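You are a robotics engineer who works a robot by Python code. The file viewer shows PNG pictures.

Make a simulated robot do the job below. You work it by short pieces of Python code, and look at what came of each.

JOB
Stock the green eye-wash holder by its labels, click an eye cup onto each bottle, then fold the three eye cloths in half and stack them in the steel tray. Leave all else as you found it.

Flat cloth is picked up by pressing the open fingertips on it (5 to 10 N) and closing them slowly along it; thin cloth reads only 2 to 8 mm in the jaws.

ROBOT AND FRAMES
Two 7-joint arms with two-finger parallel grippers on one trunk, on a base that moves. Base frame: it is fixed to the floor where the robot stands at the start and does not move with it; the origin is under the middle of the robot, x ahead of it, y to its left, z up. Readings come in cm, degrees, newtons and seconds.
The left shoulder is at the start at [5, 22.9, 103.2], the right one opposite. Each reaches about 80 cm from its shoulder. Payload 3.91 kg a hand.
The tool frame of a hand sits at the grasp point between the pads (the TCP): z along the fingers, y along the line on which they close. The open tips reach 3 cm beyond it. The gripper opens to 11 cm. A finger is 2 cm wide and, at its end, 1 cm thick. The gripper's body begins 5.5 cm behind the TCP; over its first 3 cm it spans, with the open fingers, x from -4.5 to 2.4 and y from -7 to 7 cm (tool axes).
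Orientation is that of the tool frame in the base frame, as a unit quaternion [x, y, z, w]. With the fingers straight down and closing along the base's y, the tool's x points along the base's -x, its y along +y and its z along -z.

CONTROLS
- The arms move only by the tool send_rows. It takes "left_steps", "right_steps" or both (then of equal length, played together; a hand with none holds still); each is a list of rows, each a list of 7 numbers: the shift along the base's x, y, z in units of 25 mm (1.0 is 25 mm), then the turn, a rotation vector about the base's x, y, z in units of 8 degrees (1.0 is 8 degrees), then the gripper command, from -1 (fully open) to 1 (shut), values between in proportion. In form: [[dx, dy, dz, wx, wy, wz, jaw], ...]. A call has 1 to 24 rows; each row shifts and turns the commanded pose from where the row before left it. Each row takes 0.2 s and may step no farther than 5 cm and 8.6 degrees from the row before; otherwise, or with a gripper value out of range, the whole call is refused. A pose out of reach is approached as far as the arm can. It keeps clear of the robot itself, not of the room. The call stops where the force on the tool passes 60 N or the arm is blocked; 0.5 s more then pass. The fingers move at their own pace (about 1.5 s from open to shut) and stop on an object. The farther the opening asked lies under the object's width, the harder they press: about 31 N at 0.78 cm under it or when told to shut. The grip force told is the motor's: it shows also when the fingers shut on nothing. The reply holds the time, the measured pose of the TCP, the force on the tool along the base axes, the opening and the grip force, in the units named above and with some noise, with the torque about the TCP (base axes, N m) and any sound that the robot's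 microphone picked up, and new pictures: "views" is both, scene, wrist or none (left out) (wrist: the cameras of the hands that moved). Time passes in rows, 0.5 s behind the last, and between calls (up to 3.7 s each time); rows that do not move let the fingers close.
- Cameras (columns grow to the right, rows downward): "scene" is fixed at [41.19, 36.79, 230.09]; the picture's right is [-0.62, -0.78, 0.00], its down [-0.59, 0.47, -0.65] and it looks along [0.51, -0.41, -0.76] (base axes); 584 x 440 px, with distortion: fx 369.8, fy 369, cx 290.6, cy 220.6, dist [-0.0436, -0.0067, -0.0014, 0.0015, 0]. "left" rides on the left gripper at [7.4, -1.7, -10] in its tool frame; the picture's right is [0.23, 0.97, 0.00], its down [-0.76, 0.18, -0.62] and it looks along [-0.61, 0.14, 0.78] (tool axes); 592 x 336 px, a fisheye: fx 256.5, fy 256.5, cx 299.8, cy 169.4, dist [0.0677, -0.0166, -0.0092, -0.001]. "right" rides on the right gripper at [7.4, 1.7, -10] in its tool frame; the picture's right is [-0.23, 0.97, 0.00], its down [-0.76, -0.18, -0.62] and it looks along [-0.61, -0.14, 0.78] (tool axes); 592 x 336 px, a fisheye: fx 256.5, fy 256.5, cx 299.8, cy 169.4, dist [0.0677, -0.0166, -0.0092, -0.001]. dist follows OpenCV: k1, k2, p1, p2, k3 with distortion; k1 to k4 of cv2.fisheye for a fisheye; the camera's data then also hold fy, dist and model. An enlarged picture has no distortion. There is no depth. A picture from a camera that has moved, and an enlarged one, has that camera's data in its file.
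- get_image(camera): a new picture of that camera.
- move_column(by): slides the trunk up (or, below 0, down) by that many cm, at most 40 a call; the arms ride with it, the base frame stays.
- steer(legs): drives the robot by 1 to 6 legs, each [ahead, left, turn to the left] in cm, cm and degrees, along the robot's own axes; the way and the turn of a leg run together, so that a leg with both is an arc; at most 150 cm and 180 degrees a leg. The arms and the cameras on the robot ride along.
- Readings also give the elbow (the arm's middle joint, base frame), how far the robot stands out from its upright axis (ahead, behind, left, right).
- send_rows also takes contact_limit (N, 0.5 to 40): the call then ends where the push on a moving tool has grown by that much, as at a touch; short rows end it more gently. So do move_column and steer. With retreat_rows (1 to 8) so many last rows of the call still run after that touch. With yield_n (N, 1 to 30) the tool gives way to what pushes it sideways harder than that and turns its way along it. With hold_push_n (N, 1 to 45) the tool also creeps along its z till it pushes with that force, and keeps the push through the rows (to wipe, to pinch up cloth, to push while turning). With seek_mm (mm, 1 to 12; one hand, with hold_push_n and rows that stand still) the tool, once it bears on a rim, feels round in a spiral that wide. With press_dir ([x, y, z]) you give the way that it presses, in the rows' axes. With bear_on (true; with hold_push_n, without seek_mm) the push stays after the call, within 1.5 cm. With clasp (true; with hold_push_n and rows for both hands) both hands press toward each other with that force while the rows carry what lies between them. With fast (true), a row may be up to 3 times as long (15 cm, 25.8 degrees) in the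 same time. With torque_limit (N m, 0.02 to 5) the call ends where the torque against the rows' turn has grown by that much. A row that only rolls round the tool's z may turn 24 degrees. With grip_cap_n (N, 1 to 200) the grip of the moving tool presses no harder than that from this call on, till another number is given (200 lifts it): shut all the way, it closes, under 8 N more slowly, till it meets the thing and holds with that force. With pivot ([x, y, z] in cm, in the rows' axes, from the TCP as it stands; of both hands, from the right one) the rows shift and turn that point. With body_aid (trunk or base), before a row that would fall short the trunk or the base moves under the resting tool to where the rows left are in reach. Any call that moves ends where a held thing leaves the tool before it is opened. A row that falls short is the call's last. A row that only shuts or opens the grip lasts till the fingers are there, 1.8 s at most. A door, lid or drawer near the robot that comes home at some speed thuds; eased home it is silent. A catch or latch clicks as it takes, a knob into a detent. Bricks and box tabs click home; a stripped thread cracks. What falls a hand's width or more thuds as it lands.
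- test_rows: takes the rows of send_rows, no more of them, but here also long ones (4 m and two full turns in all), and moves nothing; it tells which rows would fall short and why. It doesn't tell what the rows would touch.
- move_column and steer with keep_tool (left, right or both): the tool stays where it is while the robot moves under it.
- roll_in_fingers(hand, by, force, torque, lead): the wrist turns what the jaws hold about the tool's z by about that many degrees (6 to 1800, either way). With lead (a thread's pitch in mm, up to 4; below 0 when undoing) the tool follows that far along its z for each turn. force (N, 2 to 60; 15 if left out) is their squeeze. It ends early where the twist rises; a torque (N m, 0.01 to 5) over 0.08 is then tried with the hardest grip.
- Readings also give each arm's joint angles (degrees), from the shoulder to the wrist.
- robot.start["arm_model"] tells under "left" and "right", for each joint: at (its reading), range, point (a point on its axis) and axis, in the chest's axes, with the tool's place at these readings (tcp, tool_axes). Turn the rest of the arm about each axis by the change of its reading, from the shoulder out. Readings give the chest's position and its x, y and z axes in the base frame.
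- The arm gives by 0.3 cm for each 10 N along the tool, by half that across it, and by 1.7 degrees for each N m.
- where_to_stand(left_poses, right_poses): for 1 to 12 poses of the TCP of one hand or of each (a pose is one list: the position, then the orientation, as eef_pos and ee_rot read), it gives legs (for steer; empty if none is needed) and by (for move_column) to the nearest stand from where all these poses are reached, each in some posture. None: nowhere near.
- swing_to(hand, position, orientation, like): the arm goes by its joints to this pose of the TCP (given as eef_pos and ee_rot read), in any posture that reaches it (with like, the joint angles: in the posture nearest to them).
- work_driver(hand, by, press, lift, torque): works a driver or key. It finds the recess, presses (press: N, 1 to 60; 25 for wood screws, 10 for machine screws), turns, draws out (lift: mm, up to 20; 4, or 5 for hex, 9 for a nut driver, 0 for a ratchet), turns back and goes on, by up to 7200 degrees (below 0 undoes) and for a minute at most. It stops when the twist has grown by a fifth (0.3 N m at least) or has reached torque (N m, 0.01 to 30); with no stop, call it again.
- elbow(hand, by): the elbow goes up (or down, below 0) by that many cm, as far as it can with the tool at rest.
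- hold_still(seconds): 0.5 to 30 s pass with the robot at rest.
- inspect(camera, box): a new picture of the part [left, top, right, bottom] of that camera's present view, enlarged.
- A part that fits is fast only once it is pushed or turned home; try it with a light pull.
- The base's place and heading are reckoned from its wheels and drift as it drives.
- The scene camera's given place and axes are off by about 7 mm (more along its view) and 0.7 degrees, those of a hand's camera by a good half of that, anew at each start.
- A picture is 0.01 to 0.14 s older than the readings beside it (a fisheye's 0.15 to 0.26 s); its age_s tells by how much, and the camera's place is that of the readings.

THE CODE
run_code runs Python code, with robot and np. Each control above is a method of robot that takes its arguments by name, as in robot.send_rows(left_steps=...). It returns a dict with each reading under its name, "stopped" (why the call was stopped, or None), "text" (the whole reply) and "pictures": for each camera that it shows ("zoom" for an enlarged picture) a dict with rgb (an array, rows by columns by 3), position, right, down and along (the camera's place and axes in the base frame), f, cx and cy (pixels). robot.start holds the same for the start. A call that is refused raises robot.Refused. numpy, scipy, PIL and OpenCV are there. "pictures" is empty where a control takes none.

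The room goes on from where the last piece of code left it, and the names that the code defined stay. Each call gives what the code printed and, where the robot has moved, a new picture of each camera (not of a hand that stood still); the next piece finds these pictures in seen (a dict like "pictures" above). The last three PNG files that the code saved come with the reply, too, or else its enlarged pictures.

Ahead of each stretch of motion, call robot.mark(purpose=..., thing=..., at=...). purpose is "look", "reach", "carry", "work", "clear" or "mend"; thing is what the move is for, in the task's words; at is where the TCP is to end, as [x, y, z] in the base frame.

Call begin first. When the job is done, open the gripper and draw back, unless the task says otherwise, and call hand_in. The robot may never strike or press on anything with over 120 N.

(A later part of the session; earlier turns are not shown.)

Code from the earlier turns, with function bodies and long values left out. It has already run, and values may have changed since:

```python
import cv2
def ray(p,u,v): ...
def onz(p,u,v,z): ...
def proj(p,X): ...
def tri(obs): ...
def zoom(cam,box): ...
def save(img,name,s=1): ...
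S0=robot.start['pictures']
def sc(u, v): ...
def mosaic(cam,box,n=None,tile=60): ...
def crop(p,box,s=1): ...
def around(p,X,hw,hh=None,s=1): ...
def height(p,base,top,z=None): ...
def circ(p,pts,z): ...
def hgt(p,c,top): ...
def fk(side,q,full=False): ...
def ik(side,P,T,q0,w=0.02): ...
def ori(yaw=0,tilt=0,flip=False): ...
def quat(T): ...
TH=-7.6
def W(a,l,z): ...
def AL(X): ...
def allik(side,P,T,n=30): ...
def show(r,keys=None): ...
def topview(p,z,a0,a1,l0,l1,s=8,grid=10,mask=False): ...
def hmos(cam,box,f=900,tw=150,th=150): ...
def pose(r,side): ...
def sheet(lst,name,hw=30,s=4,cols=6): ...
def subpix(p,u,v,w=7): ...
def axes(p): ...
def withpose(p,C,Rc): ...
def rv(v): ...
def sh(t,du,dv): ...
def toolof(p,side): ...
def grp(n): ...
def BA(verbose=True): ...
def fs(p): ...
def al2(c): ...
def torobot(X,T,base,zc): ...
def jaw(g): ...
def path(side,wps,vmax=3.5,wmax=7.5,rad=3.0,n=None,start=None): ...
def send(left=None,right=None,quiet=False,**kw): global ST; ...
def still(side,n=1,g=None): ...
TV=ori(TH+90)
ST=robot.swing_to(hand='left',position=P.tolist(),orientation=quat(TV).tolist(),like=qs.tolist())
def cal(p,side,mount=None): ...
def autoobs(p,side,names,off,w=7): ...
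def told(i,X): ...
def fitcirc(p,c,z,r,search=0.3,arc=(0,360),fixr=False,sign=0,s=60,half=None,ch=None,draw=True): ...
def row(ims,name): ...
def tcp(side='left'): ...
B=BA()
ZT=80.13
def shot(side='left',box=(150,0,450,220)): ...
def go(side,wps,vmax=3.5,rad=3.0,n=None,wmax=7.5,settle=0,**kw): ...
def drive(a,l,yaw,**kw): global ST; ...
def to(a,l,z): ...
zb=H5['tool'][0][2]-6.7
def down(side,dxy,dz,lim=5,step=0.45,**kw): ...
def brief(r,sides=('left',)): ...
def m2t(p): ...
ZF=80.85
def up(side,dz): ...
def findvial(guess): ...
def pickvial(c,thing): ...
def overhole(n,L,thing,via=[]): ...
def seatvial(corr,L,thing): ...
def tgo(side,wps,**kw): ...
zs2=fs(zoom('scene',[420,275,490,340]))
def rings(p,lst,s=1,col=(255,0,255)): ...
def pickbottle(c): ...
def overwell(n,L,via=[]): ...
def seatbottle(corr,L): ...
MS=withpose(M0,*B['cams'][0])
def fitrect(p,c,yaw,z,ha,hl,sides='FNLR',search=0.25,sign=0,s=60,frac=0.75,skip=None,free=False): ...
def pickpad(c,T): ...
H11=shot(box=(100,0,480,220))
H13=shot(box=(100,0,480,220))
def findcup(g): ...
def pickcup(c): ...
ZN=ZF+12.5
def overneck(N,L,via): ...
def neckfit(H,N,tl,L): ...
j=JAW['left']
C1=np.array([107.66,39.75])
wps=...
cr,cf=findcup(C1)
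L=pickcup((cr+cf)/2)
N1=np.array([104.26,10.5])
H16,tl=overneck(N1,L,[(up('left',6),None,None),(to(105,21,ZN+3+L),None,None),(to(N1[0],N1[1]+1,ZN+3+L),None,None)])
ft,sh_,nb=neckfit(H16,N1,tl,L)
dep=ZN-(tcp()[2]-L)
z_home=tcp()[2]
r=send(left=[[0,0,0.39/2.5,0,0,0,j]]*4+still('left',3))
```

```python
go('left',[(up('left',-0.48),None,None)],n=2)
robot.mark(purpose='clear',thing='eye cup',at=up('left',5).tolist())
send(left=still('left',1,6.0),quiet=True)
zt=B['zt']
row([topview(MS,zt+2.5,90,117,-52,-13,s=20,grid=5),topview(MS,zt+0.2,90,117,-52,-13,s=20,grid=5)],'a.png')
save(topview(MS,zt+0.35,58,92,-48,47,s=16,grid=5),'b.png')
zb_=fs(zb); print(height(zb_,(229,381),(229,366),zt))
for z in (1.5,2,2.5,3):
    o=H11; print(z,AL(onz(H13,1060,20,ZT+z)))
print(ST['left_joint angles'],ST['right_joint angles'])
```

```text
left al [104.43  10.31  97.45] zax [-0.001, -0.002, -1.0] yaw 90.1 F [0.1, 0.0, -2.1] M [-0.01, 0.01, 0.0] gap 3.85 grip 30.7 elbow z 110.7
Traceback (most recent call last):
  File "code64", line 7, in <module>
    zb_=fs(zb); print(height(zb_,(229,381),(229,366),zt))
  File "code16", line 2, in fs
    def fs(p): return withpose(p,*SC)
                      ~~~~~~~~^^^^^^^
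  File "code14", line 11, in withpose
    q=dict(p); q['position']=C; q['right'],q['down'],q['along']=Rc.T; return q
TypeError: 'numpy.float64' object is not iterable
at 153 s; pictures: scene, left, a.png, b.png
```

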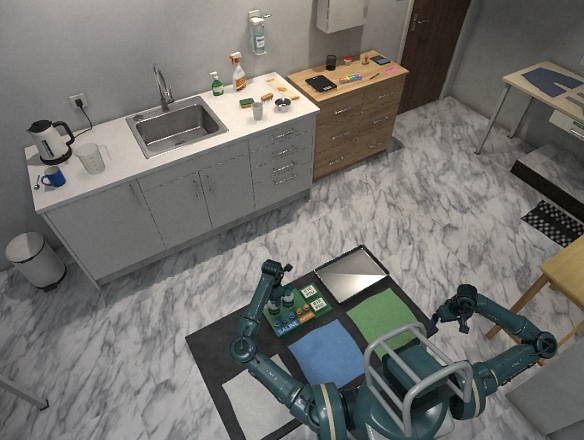

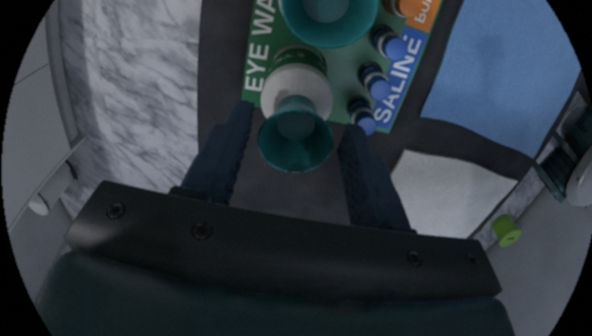

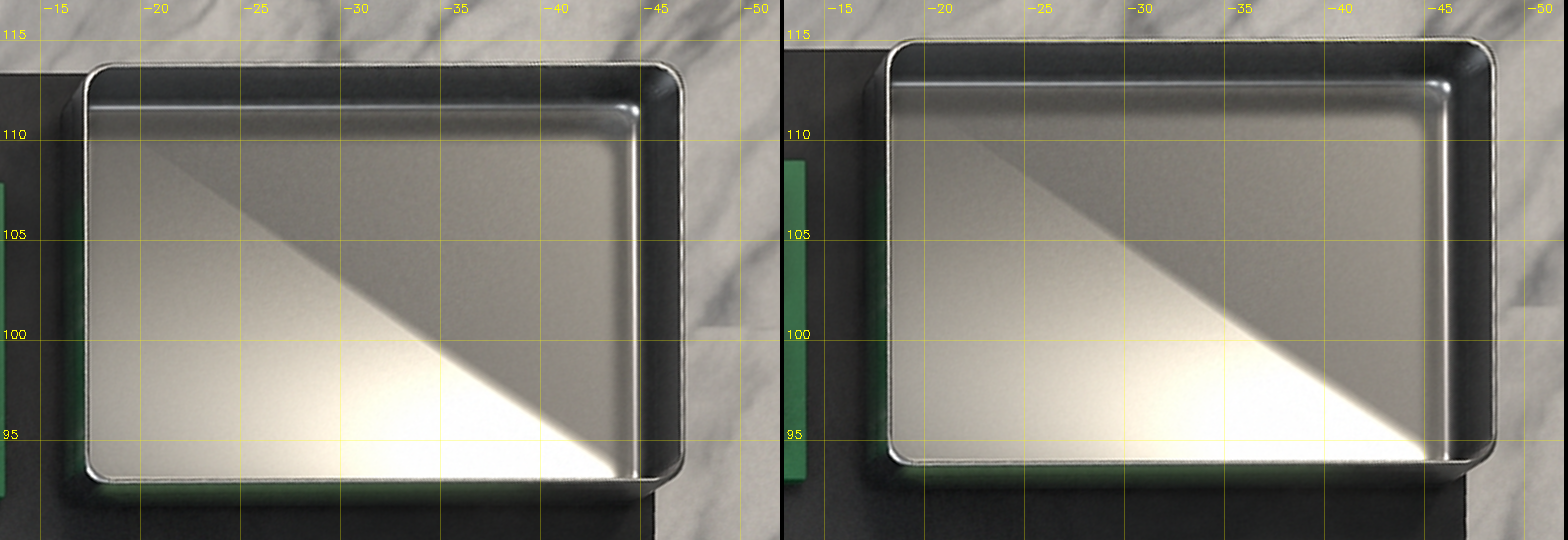

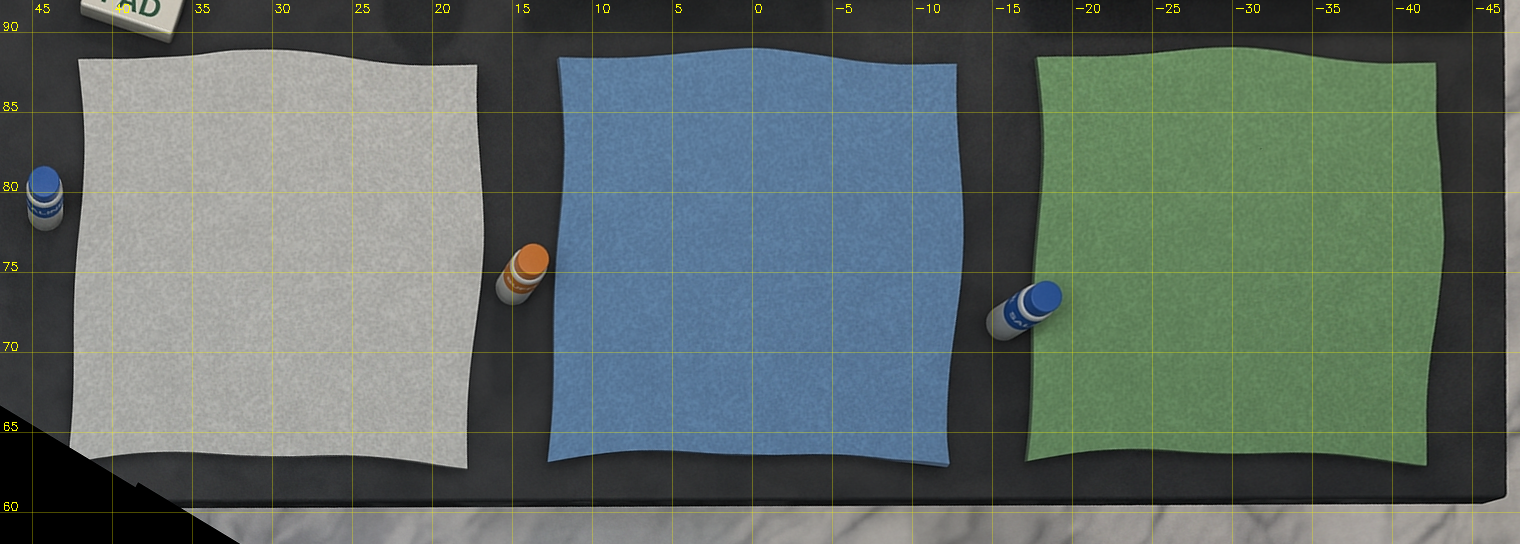

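```python
SC=B['cams'][0]; S_=withpose(S0['scene'],*SC)
for uv,z in (((541,266),75),((584,238),75),((487,337),0),((505,400),0),((584,345),0)): print(uv,AL(onz(S_,*uv,z)))
# camera housing of the right hand as the scene camera saw it
Pr,Tr=pose(ST,'right'); 
for uv in ((508,598),(606,642),(625,570),(525,540)):
    print(uv,[ (Tr.T@(onz(zs2,uv[0]/1.6,uv[1]/1.6,Pr[2]+h)-Pr)).round(1).tolist() for h in (10,12)])
print('finger tip',Tr.T@(onz(zs2,193/1.6,572/1.6,Pr[2]-3)-Pr))
def rf(x,y,z):
    bx,by,h=ST['robot x, y, heading']; return rv([0,0,h])@np.array([x,y,z],float)+[bx,by,0]
def both(wl,wr,vmax=3.5,rad=3.0,wmax=7.5,n=None,settle=0):
    n=n or max(len(path('left',wl,vmax=vmax,rad=rad,wmax=wmax)),len(path('right',wr,vmax=vmax,rad=rad,wmax=wmax)))
    a=path('left',wl,vmax=vmax,rad=rad,wmax=wmax,n=n); b=path('right',wr,vmax=vmax,rad=rad,wmax=wmax,n=n)
    a+=[[0]*6+[a[-1][6]]]*settle; b+=[[0]*6+[b[-1][6]]]*settle
    return a,b
hd=ST['robot x, y, heading'][2]
for hs in (9.5,10,10.3,10.6,11):
    a,b=both([(up('left',5),None,None),(to(93,8,102.5),None,None),(rf(33,hs,95),ori(hd+90),4.6)],[(rf(33,-hs,95),ori(hd-90),4.6)])
    print(hs,len(a),robot.test_rows(left_steps=a,right_steps=b)['text'][:400])
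```

```text
(541, 266) [  58.66 -120.34   75.  ]
(584, 238) [  57.11 -157.64   75.  ]
(487, 337) [  53.8  -118.24    0.  ]
(505, 400) [ 21.16 -96.08   0.  ]
(584, 345) [  14.87 -168.72    0.  ]
(508, 598) [[8.4, 2.0, -10.0], [9.1, 3.1, -12.0]]
(606, 642) [[10.2, -0.3, -10.0], [10.9, 0.8, -12.0]]
(625, 570) [[8.1, -2.0, -10.0], [8.9, -0.9, -12.0]]
(525, 540) [[6.7, 0.6, -10.0], [7.4, 1.7, -12.0]]
finger tip [0.92 5.17 3.01]
9.5 13 every row is in reach
10 13 every row is in reach
10.3 13 every row is in reach
10.6 13 every row is in reach
11 13 every row is in reach
at 153 s; pictures: scene
```

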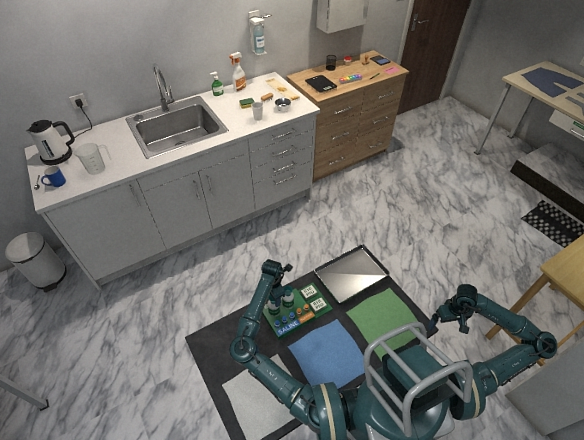

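```python
def oriT(yaw,tilt=0,hd=0,lean=0):
    """upright hand with the given yaw, then leaning so that the fingers point ahead by tilt"""
    return rv([0,0,hd])@rv([0,-tilt,0])@rv([lean,0,0])@ori(yaw)
for zc in (110,118):
  for x,y,z,t in [(33,7.5,83.3,0),(38,7.5,83.3,0),(43,7.5,83.3,0),(43,7.5,99,0),(50,7.5,99,15),(67,7.5,96,25),(55,7.5,85,25)]:
    out=[]
    for q0 in ([95,25,-95,110,-90,85,160],[125,25,-130,110,-60,60,160],[70,25,-60,110,-110,100,160]):
        q,e,ea=ik('left',np.array([x,y,z-zc]),oriT(-90,t),np.array(q0,float),w=0.01); out.append((q.round().astype(int).tolist(),round(float(e),2),round(float(fk('left',q,True)[2][3][2]+zc))))
    print(zc,(x,y,z,t),out)
```

```text
110 (33, 7.5, 83.3, 0) [([48, 26, -63, 123, -120, 113, 171], 0.0, 92), ([129, 2, -146, 121, -62, 30, 171], 0.5, 128), ([48, 26, -63, 123, -120, 113, 171], 0.0, 92)]
110 (38, 7.5, 83.3, 0) [([72, 30, -84, 113, -106, 93, 171], 0.0, 101), ([118, 14, -136, 113, -74, 46, 171], 0.0, 123), ([60, 28, -71, 113, -114, 103, 167], 0.0, 96)]
110 (43, 7.5, 83.3, 0) [([87, 27, -100, 101, -95, 79, 165], 0.0, 108), ([113, 14, -134, 101, -70, 51, 161], 0.0, 121), ([62, 25, -70, 101, -113, 101, 159], 0.0, 97)]
110 (43, 7.5, 99, 0) [([102, 28, -90, 101, -79, 94, 164], 0.0, 116), ([129, 20, -124, 101, -56, 69, 153], 0.0, 128), ([80, 23, -63, 101, -95, 114, 165], 0.0, 106)]
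110 (50, 7.5, 99, 15) [([102, 27, -92, 97, -93, 87, 160], 0.0, 116), ([129, 17, -128, 97, -67, 60, 155], 0.0, 128), ([80, 22, -63, 97, -112, 108, 155], 0.0, 106)]
110 (67, 7.5, 96, 25) [([97, 10, -97, 54, -99, 71, 136], 0.0, 113), ([111, 4, -130, 54, -68, 56, 134], 0.0, 120), ([84, 9, -69, 54, -123, 83, 131], 0.0, 107)]
110 (55, 7.5, 85, 25) [([89, 24, -102, 92, -116, 69, 165], 0.0, 109), ([118, 4, -146, 91, -84, 34, 171], 0.27, 123), ([67, 23, -73, 92, -133, 86, 153], 0.0, 99)]
118 (33, 7.5, 83.3, 0) [([51, 30, -79, 116, -125, 95, 171], 0.0, 101), ([111, 4, -146, 111, -73, 33, 171], 1.82, 128), ([50, 30, -78, 116, -125, 96, 171], 0.0, 100)]
118 (38, 7.5, 83.3, 0) [([72, 29, -98, 107, -111, 79, 171], 0.0, 109), ([110, 5, -146, 105, -75, 34, 171], 0.4, 127), ([53, 28, -76, 107, -123, 94, 163], 0.0, 101)]
118 (43, 7.5, 83.3, 0) [([79, 25, -105, 96, -102, 72, 164], 0.0, 112), ([103, 11, -138, 96, -77, 44, 164], 0.0, 124), ([56, 25, -75, 96, -121, 92, 156], 0.0, 102)]
118 (43, 7.5, 99, 0) [([94, 28, -95, 103, -87, 86, 165], 0.0, 120), ([122, 18, -129, 103, -63, 59, 157], 0.0, 133), ([69, 24, -65, 103, -106, 109, 162], 0.0, 109)]
118 (50, 7.5, 99, 15) [([95, 27, -97, 98, -101, 80, 163], 0.0, 120), ([122, 15, -133, 98, -75, 51, 162], 0.0, 133), ([72, 24, -68, 98, -119, 100, 156], 0.0, 110)]
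118 (67, 7.5, 96, 25) [([90, 10, -100, 53, -103, 64, 139], 0.0, 117), ([103, 3, -133, 53, -71, 48, 138], 0.0, 124), ([77, 9, -72, 53, -127, 76, 133], 0.0, 112)]
118 (55, 7.5, 85, 25) [([81, 22, -106, 86, -124, 62, 167], 0.0, 113), ([86, 20, -114, 86, -119, 57, 171], 0.0, 115), ([61, 22, -77, 86, -139, 77, 154], 0.0, 104)]
at 153 s; pictures: none, as the robot has not moved
```

```python
robot.mark(purpose='reach',thing='blue eye cloth',at=W(76.4,11.4,83.4).tolist())
a,b=both([(up('left',5),None,None),(to(93,8,102.5),None,None),(rf(33.5,12.5,94),ori(hd+90),4.6)],[(rf(33.5,-12.5,94),ori(hd-90),4.6)],rad=2,n=15)
send(left=a,right=b,grip_cap_n=200)
drive(42.7,0.5,0)
zc_=withpose(zoom('scene',[285,310,375,400]),*SC)
```

```text
left al [77.96  0.2  93.98] zax [0.005, 0.004, -1.0] yaw 68.7 F [-0.3, -0.1, -0.1] M [0.02, -0.03, -0.01] gap 4.55 grip 0.1 elbow z 109.99
right al [ 69.01 -23.25  94.02] zax [0.002, -0.006, -1.0] yaw -111.1 F [0.0, -0.4, 0.6] M [0.05, -0.01, 0.0] gap 4.64 grip 0.0 elbow z 111.9
base [42.69  0.99] -0.3000000000000007 t 157.7
left al [76.36 12.93 94.02] zax [0.003, 0.003, -1.0] yaw 89.5 F [0.1, -0.1, -0.1] M [0.02, 0.01, 0.0] gap 4.55 grip 0.0 elbow z 110.1
right al [ 76.3  -12.16  94.03] zax [0.005, -0.004, -1.0] yaw -90.3 F [-0.1, -0.4, 0.4] M [0.07, -0.02, 0.0] gap 4.64 grip 0.0 elbow z 111.9
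at 158 s; pictures: scene, right, left, 648_zoom.png
```

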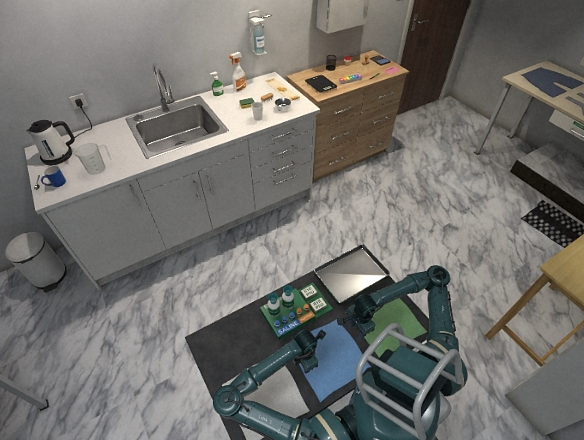

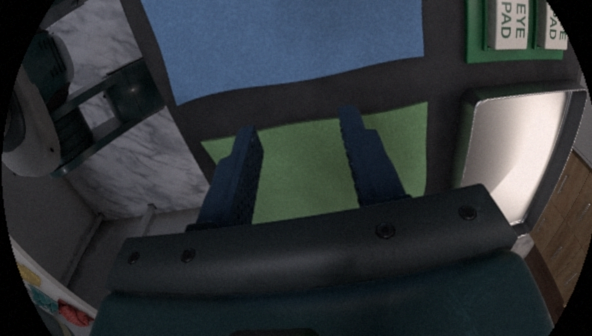

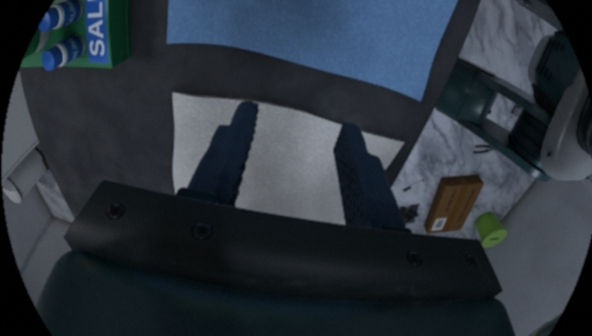

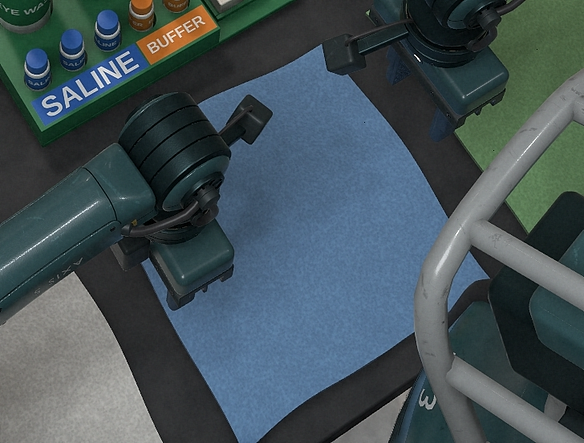

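```python
ST=robot.hold_still(seconds=0.5)
def shot2(side,box=(120,0,480,200)):
    """calibrated picture, shifted so that its tool position equals the told TCP"""
    q=cal(hmos(side,list(box)),side); d=pose(ST,side)[0]-q['tool'][0]; q['position']=q['position']+d; q['tool']=(q['tool'][0]+d,q['tool'][1]); return q
HLc=shot2('left'); HRc=shot2('right')
zc_=withpose(zoom('scene',[290,305,370,365]),*SC)
save(topview(zc_,104.3,68,86,-16,16,s=35,grid=2),'a.png')
row([topview(HLc,ZT+0.37,60,92,0,22,s=25,grid=2),topview(HRc,ZT+0.37,60,92,-22,0,s=25,grid=2)],'b.png')
```

```text
at 158 s; pictures: scene, a.png, b.png
```

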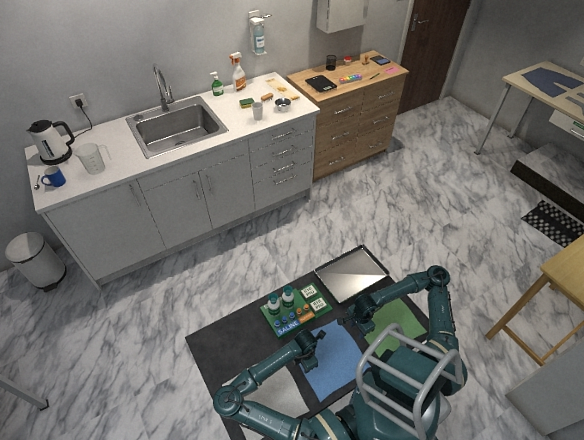

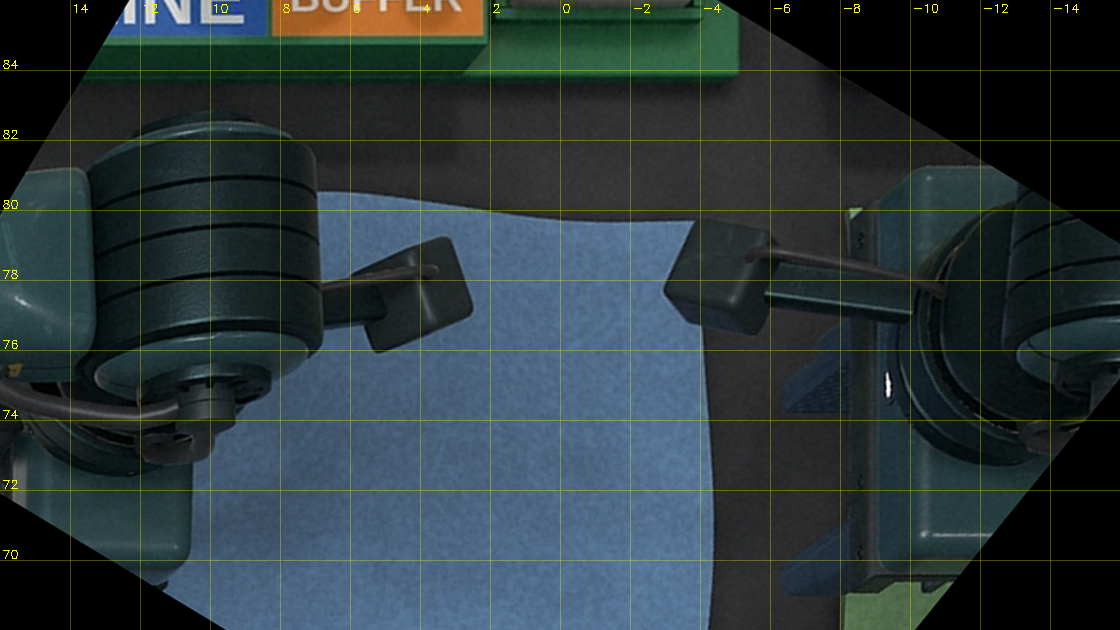

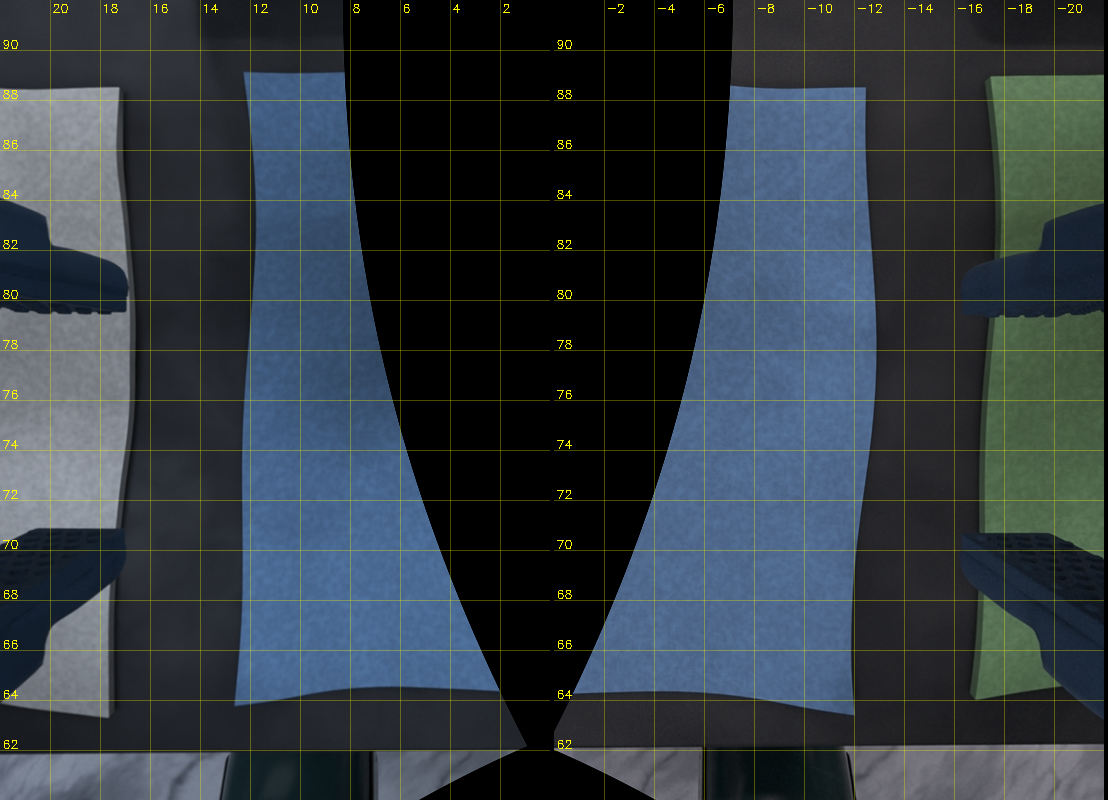

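```python
TL0,TR0=oriT(90,0,TH),oriT(-90,0,TH)
PL,PR=W(76.65,10.4,ZT+3.9),W(76.05,-11.0,ZT+3.9)
robot.mark(purpose='reach',thing='blue eye cloth',at=(PL-[0,0,.55]).tolist())
a,b=both([(PL,TL0,4.6)],[(PR,TR0,4.6)],vmax=2.4)
send(left=a,right=b)
r=send(left=still('left',6),right=still('right',6),hold_push_n=7)
print(r.get('left_mean force'),r.get('right_mean force'))
def look2(name='a.png',box=(150,20,450,220)):
    p,q=shot2('left',box),shot2('right',box); row([cv2.resize(x['rgb'],None,fx=.75,fy=.75,interpolation=cv2.INTER_AREA) for x in (p,q)],name); return p,q
look2()
```

```text
left al [76.67 10.39 83.94] zax [-0.003, -0.0, -1.0] yaw 90.1 F [-0.1, 0.0, 0.2] M [0.0, -0.02, 0.0] gap 4.55 grip 0.1 elbow z 104.6
right al [ 76.04 -10.95  84.02] zax [0.003, 0.0, -1.0] yaw -89.9 F [-0.3, -0.5, 0.6] M [0.08, -0.05, 0.0] gap 4.64 grip 0.0 elbow z 106.59
left al [76.68 10.41 83.37] zax [-0.003, -0.0, -1.0] yaw 90.1 F [-0.6, 0.7, 7.0] M [0.04, 0.02, 0.01] gap 4.55 grip 0.0 elbow z 104.31
right al [ 76.   -10.97  83.22] zax [0.006, 0.0, -1.0] yaw -89.9 F [-0.4, -0.9, 5.7] M [0.05, 0.01, 0.0] gap 4.64 grip 0.1 elbow z 106.1
[-0.49, 0.32, 3.52] [-0.04, -0.43, 2.23]
at 161 s; pictures: scene, right, left, a.png
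```

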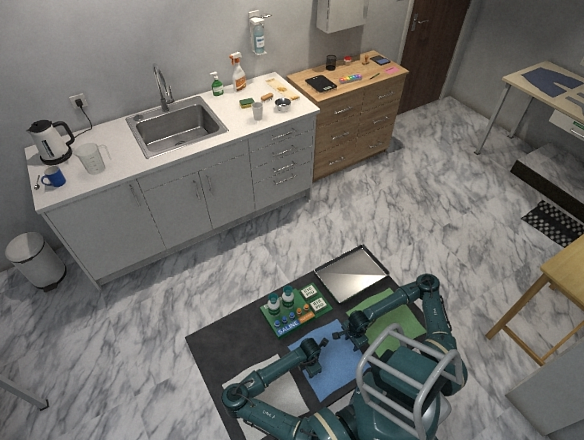

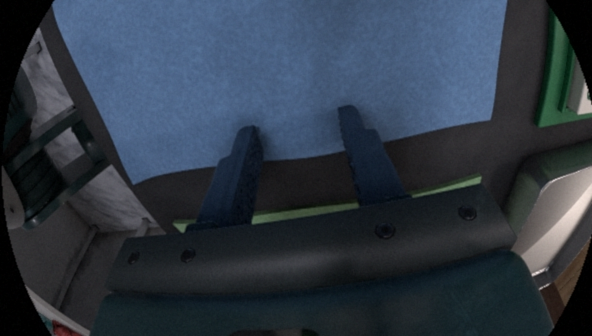

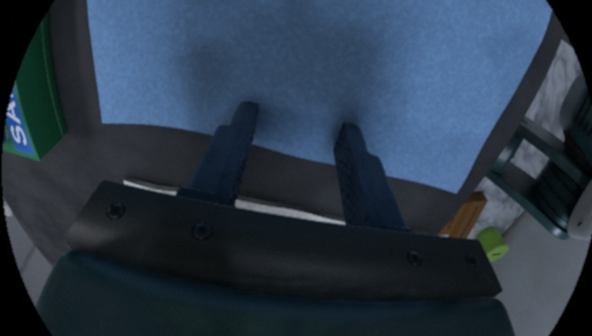

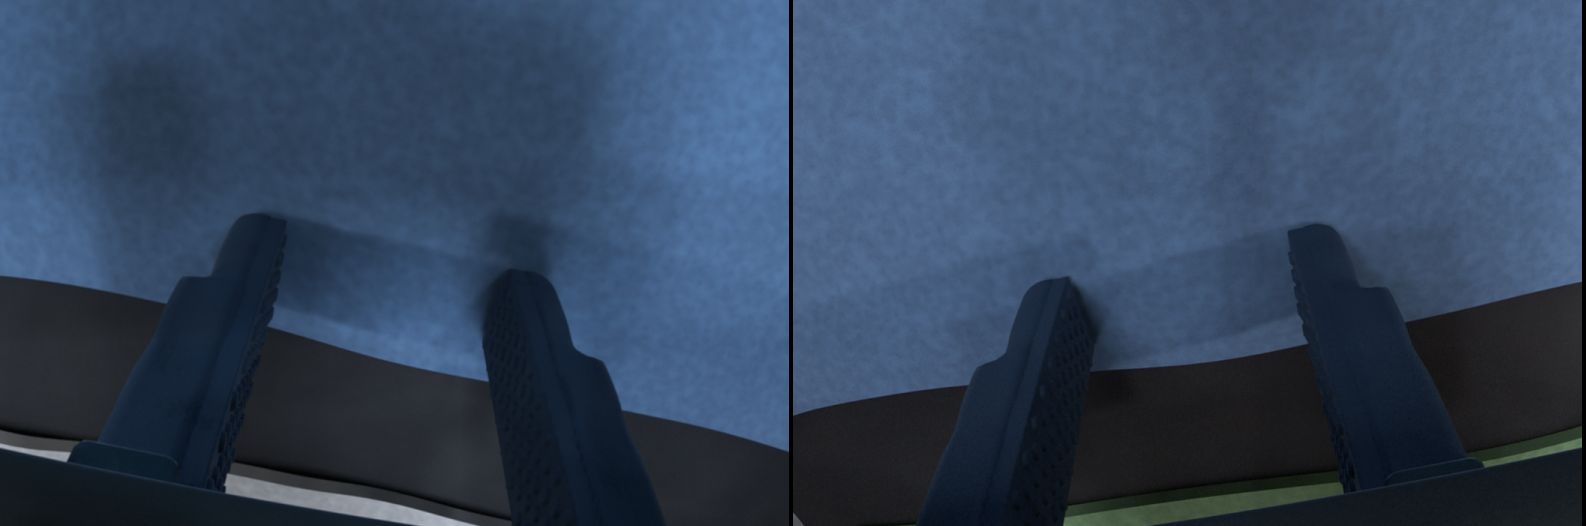

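```python
def pinch(g0=4.6,n=10,push=7):
    R_=[[0,0,0,0,0,0,jaw(g)] for g in np.linspace(g0,0,n+1)[1:]]+[[0,0,0,0,0,0,1.0]]
    return send(left=R_,right=[list(x) for x in R_],hold_push_n=push)
robot.mark(purpose='work',thing='blue eye cloth',at=pose(ST,'left')[0].tolist())
r=pinch(); print(r['time_s'])
look2(box=(60,0,540,220))
zc_=withpose(zoom('scene',[280,310,380,410]),*SC); save(zc_['rgb'],'b.png',1.5)
```

```text
left al [76.69 10.37 83.36] zax [0.003, 0.0, -1.0] yaw 89.7 F [1.0, -0.7, 6.4] M [-0.02, -0.01, -0.01] gap 0.43 grip 30.9 elbow z 104.3
right al [ 76.01 -10.94  83.17] zax [-0.0, 0.003, -1.0] yaw -90.3 F [-1.2, -1.2, 7.3] M [0.03, 0.0, -0.02] gap 0.43 grip 30.8 elbow z 106.01
165.7
at 166 s; pictures: scene, right, left, b.png
```

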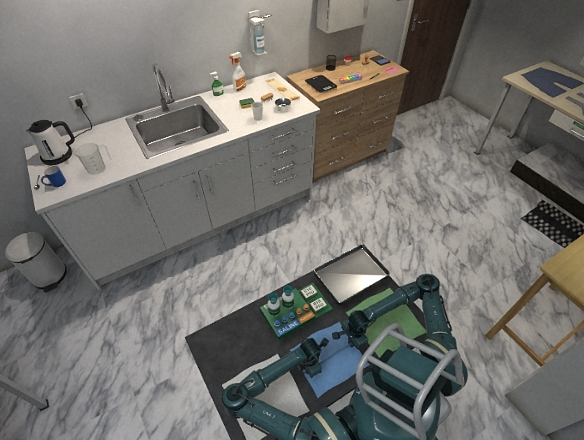

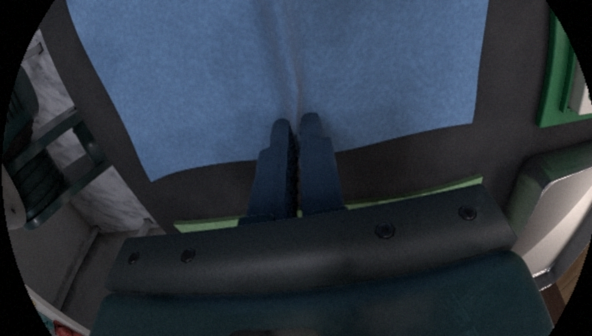

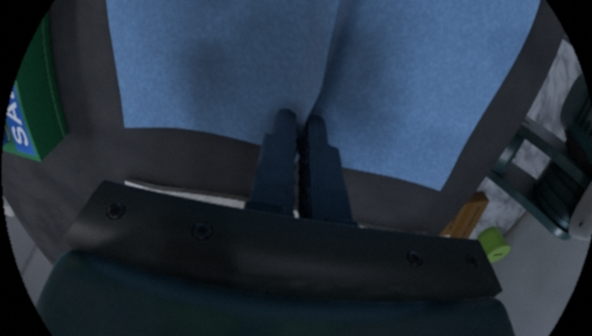

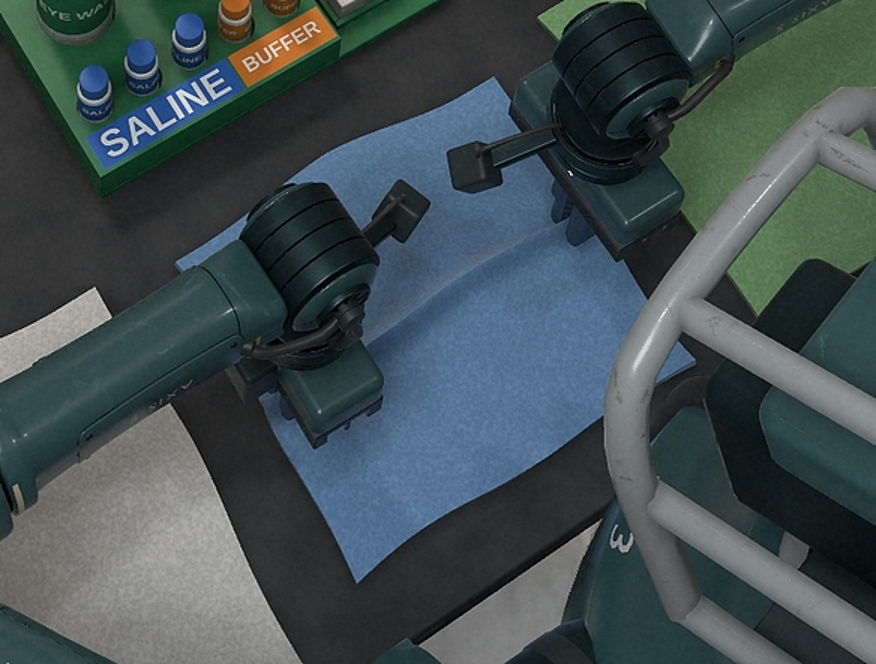

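```python
def tops(name,c,s=22):
    p,q=shot2('left',(60,0,540,220)),shot2('right',(60,0,540,220))
    row([topview(p,ZT+0.37,c[0]-15,c[0]+15,c[1]-2,c[1]+17,s=s,grid=2),topview(q,ZT+0.37,c[0]-15,c[0]+15,c[1]-17,c[1]+2,s=s,grid=2)],name); return p,q
tops('a.png',(76,0))
```

```text
at 166 s; pictures: a.png
```

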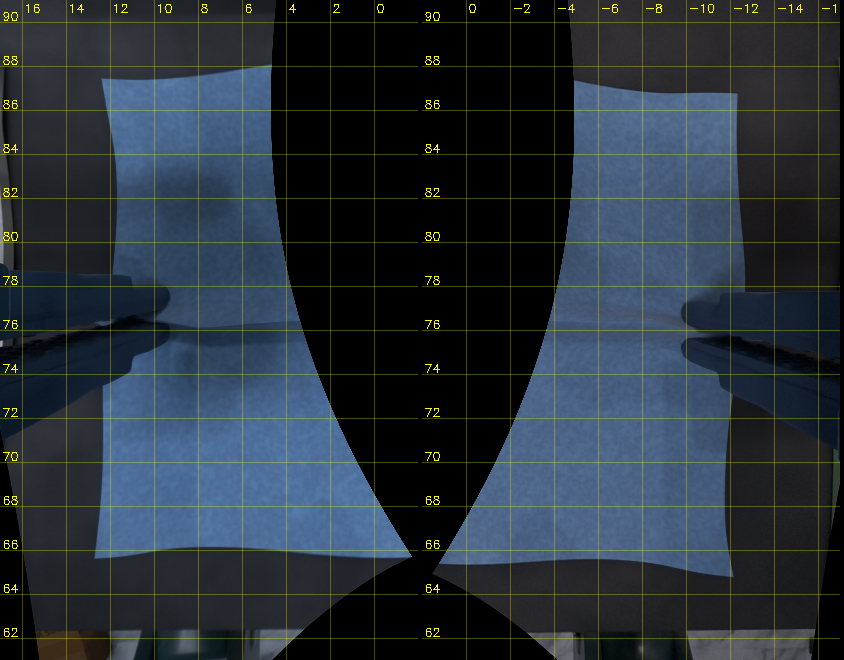

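```python
robot.mark(purpose='work',thing='blue eye cloth',at=W(76.35,10.4,100.5).tolist())
a,b=both([(W(76.35,10.45,100.9),TL0,None)],[(W(76.35,-11.0,100.7),TR0,None)],vmax=1.7,settle=3)
send(left=a,right=b)
look2(box=(120,0,480,220))
zc_=withpose(zoom('scene',[280,310,380,410]),*SC); save(zc_['rgb'],'b.png',1.5)
```

```text
left al [ 76.3   10.5  100.52] zax [-0.003, -0.003, -1.0] yaw 90.2 F [-0.2, -1.2, -0.2] M [-0.02, 0.02, -0.03] gap 0.43 grip 31.3 elbow z 113.81
right al [ 76.39 -10.95 100.41] zax [0.005, -0.004, -1.0] yaw -89.7 F [0.4, 1.2, 0.0] M [0.04, -0.01, -0.03] gap 0.43 grip 30.8 elbow z 114.81
at 170 s; pictures: scene, right, left, a.png, b.png
```

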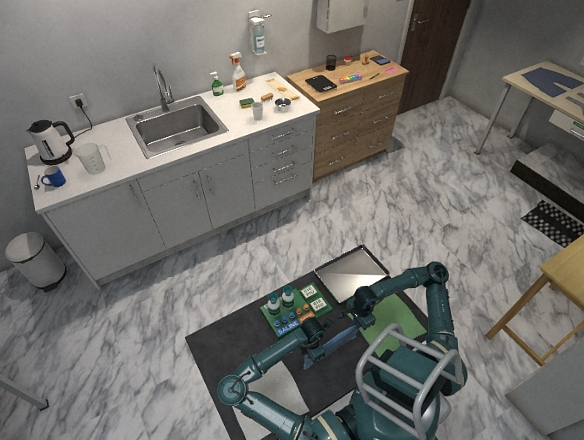

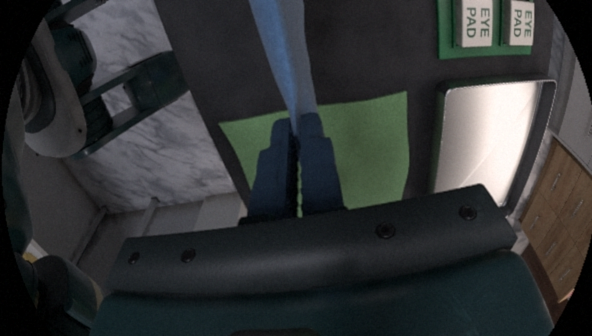

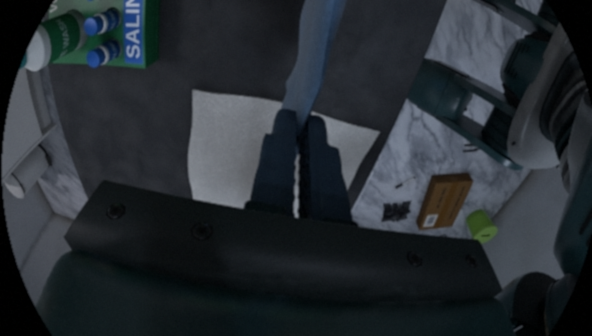

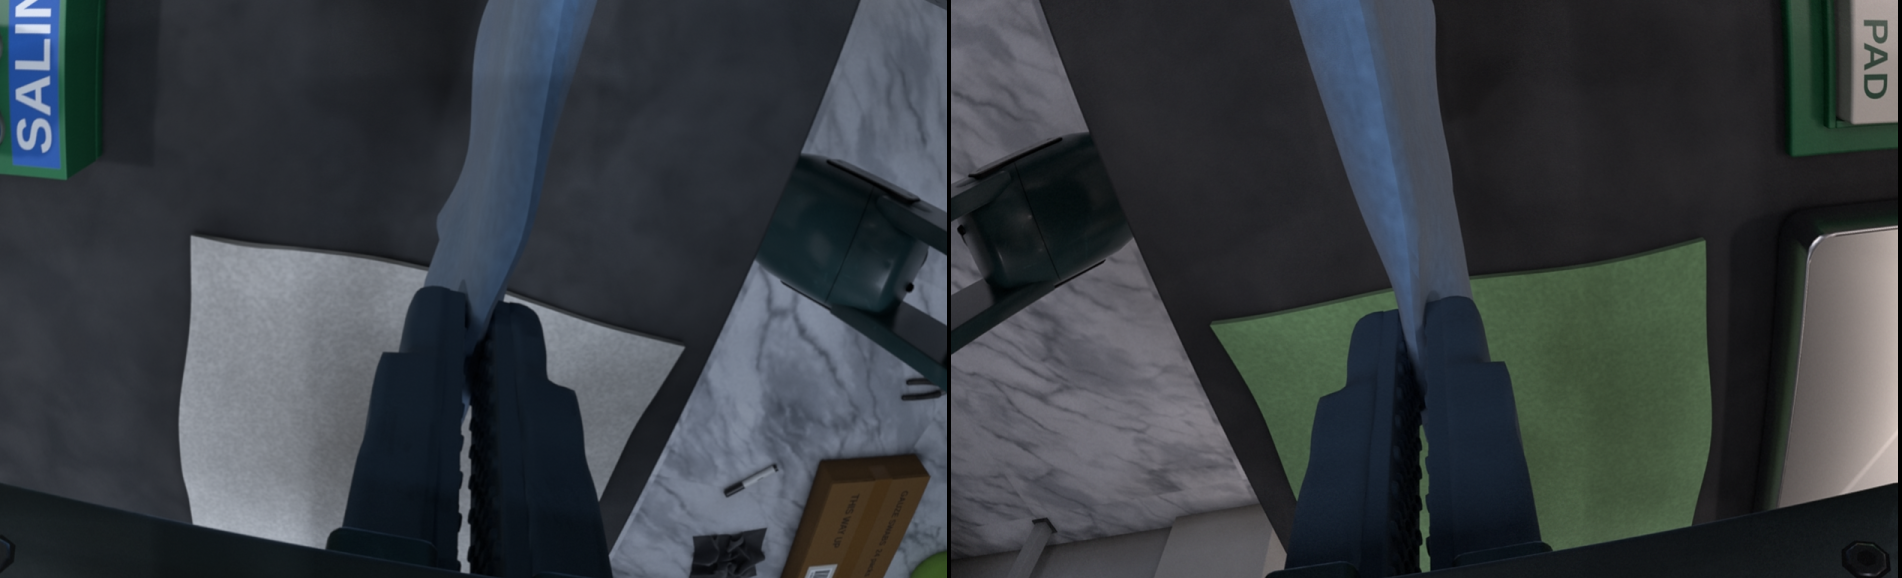

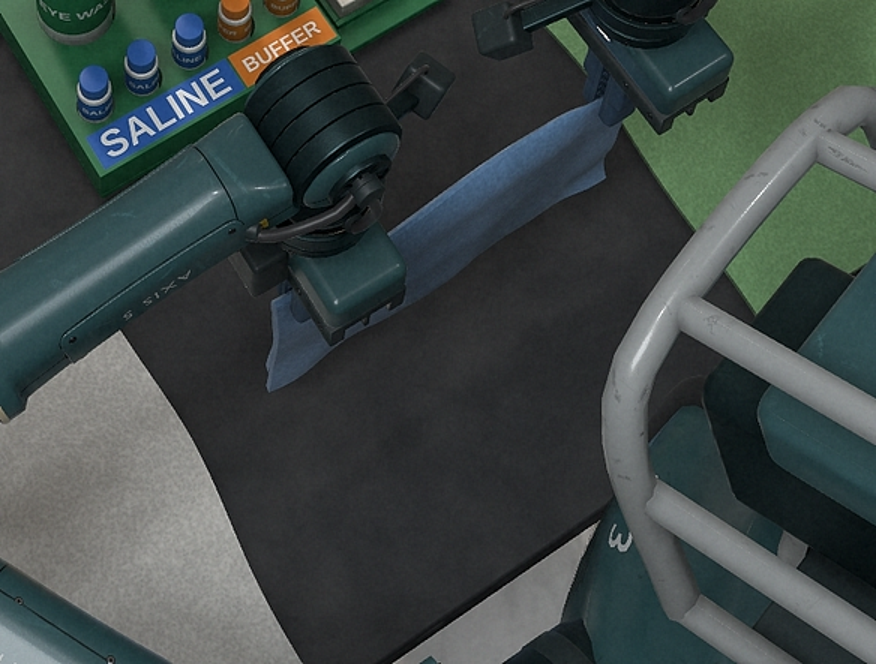

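```python
robot.mark(purpose='carry',thing='blue eye cloth',at=W(100,-20.8,85).tolist())
drive(42.9,-30.2,0)
ST=robot.hold_still(seconds=0.5)
p,q=shot2('left',(20,0,480,220)),shot2('right',(120,0,580,220))
row([topview(p,ZT+3.5,86,118,-36,-10,s=24,grid=2),topview(q,ZT+3.5,86,118,-52,-26,s=24,grid=2)],'a.png')
row([cv2.resize(x['rgb'],None,fx=.6,fy=.6,interpolation=cv2.INTER_AREA) for x in (p,q)],'b.png')
```

```text
base [ 43.19 -30.6 ] 0.6999999999999993 t 173.6
left al [ 76.35 -20.69 100.49] zax [-0.003, -0.003, -1.0] yaw 91.0 F [0.0, -1.3, -0.2] M [-0.04, 0.03, -0.04] gap 0.43 grip 31.0 elbow z 113.7
right al [ 76.71 -42.16 100.41] zax [0.002, -0.004, -1.0] yaw -89.0 F [0.6, 0.8, 0.2] M [0.12, 0.03, -0.03] gap 0.43 grip 31.0 elbow z 114.78
at 174 s; pictures: scene, right, left, a.png, b.png
```

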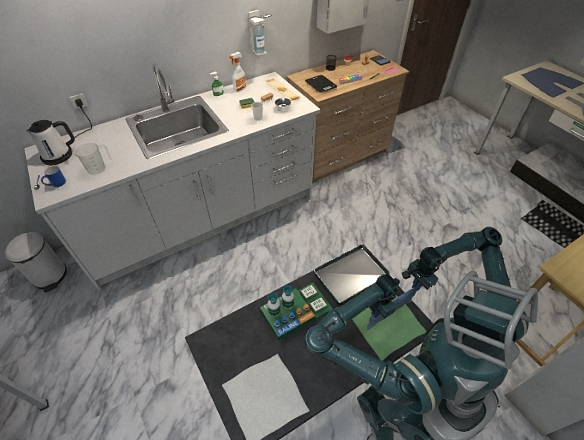

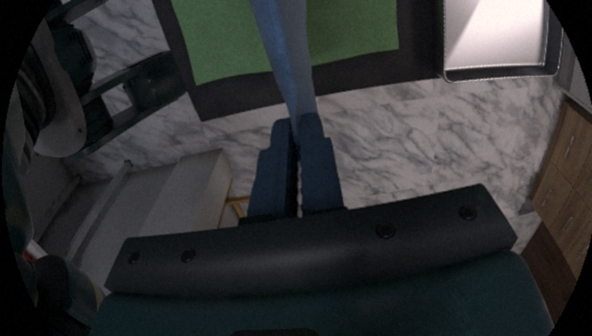

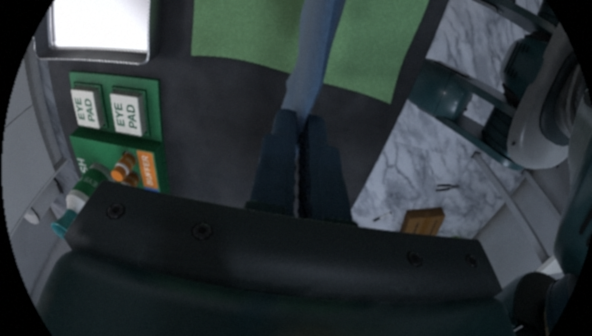

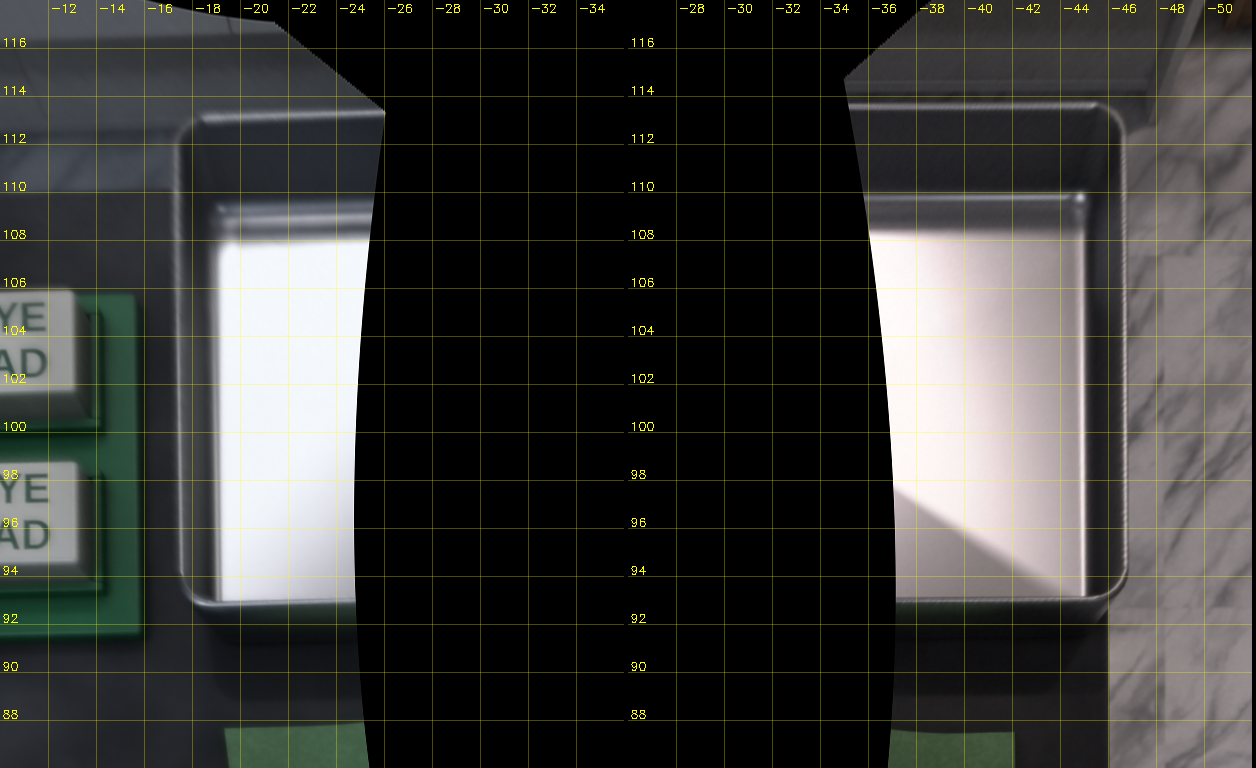

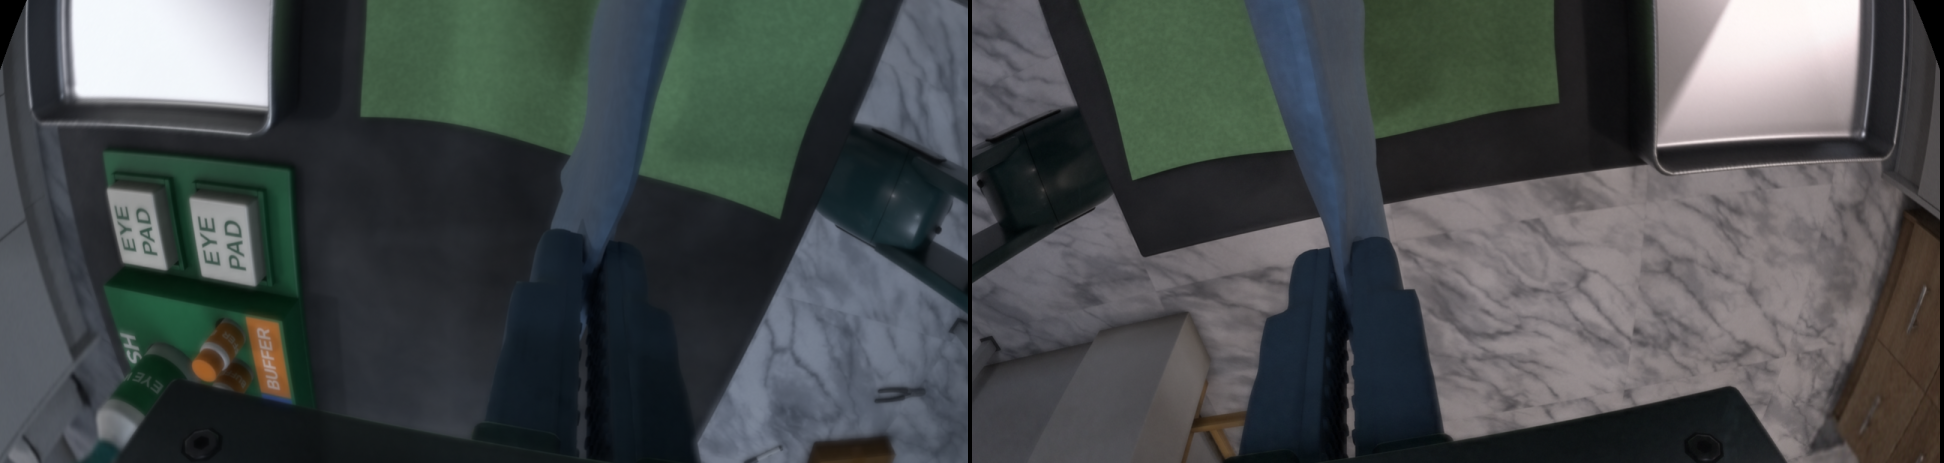

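```python
TILT=25; HS=10.68; DZR=-0.19
TLt,TRt=oriT(90,TILT,TH),oriT(-90,TILT,TH)
def tipw(a,lc,z,tilt=TILT,g=None,da=0):
    """waypoints of both hands for fingertips at (a, lc +- HS, z)"""
    TL_,TR_=oriT(90,tilt,TH),oriT(-90,tilt,TH)
    return (W(a+da,lc+HS,z)-3*TL_[:,2],TL_,g),(W(a-da,lc-HS,z+DZR)-3*TR_[:,2],TR_,g)
def move2(pts,test=False,quiet=False,kw={},**k):
    a,b=both([p[0] for p in pts],[p[1] for p in pts],**k)
    t=robot.test_rows(left_steps=a[:24],right_steps=b[:24])['text']
    if test or 'every row is in' not in t: print(len(a),t[:500]); return None
    return send(left=a,right=b,quiet=quiet,**kw)
LC=-32.1
r=move2([tipw(111.0,LC,96.3)],vmax=2.4,settle=4)
p,q=look2(box=(60,0,540,220))
zc_=withpose(zoom('scene',[305,225,415,320]),*SC); save(zc_['rgb'],'b.png',1.5)
```

```text
left al [109.74 -21.31  98.98] zax [0.422, -0.001, -0.907] yaw 90.1 F [-0.5, -0.1, 0.0] M [-0.04, 0.05, -0.01] gap 0.43 grip 31.4 elbow z 112.49
right al [109.67 -42.76  98.81] zax [0.423, 0.002, -0.906] yaw -89.7 F [-0.1, 0.1, 0.0] M [0.08, 0.07, 0.01] gap 0.43 grip 31.5 elbow z 112.9
at 179 s; pictures: scene, right, left, b.png
```

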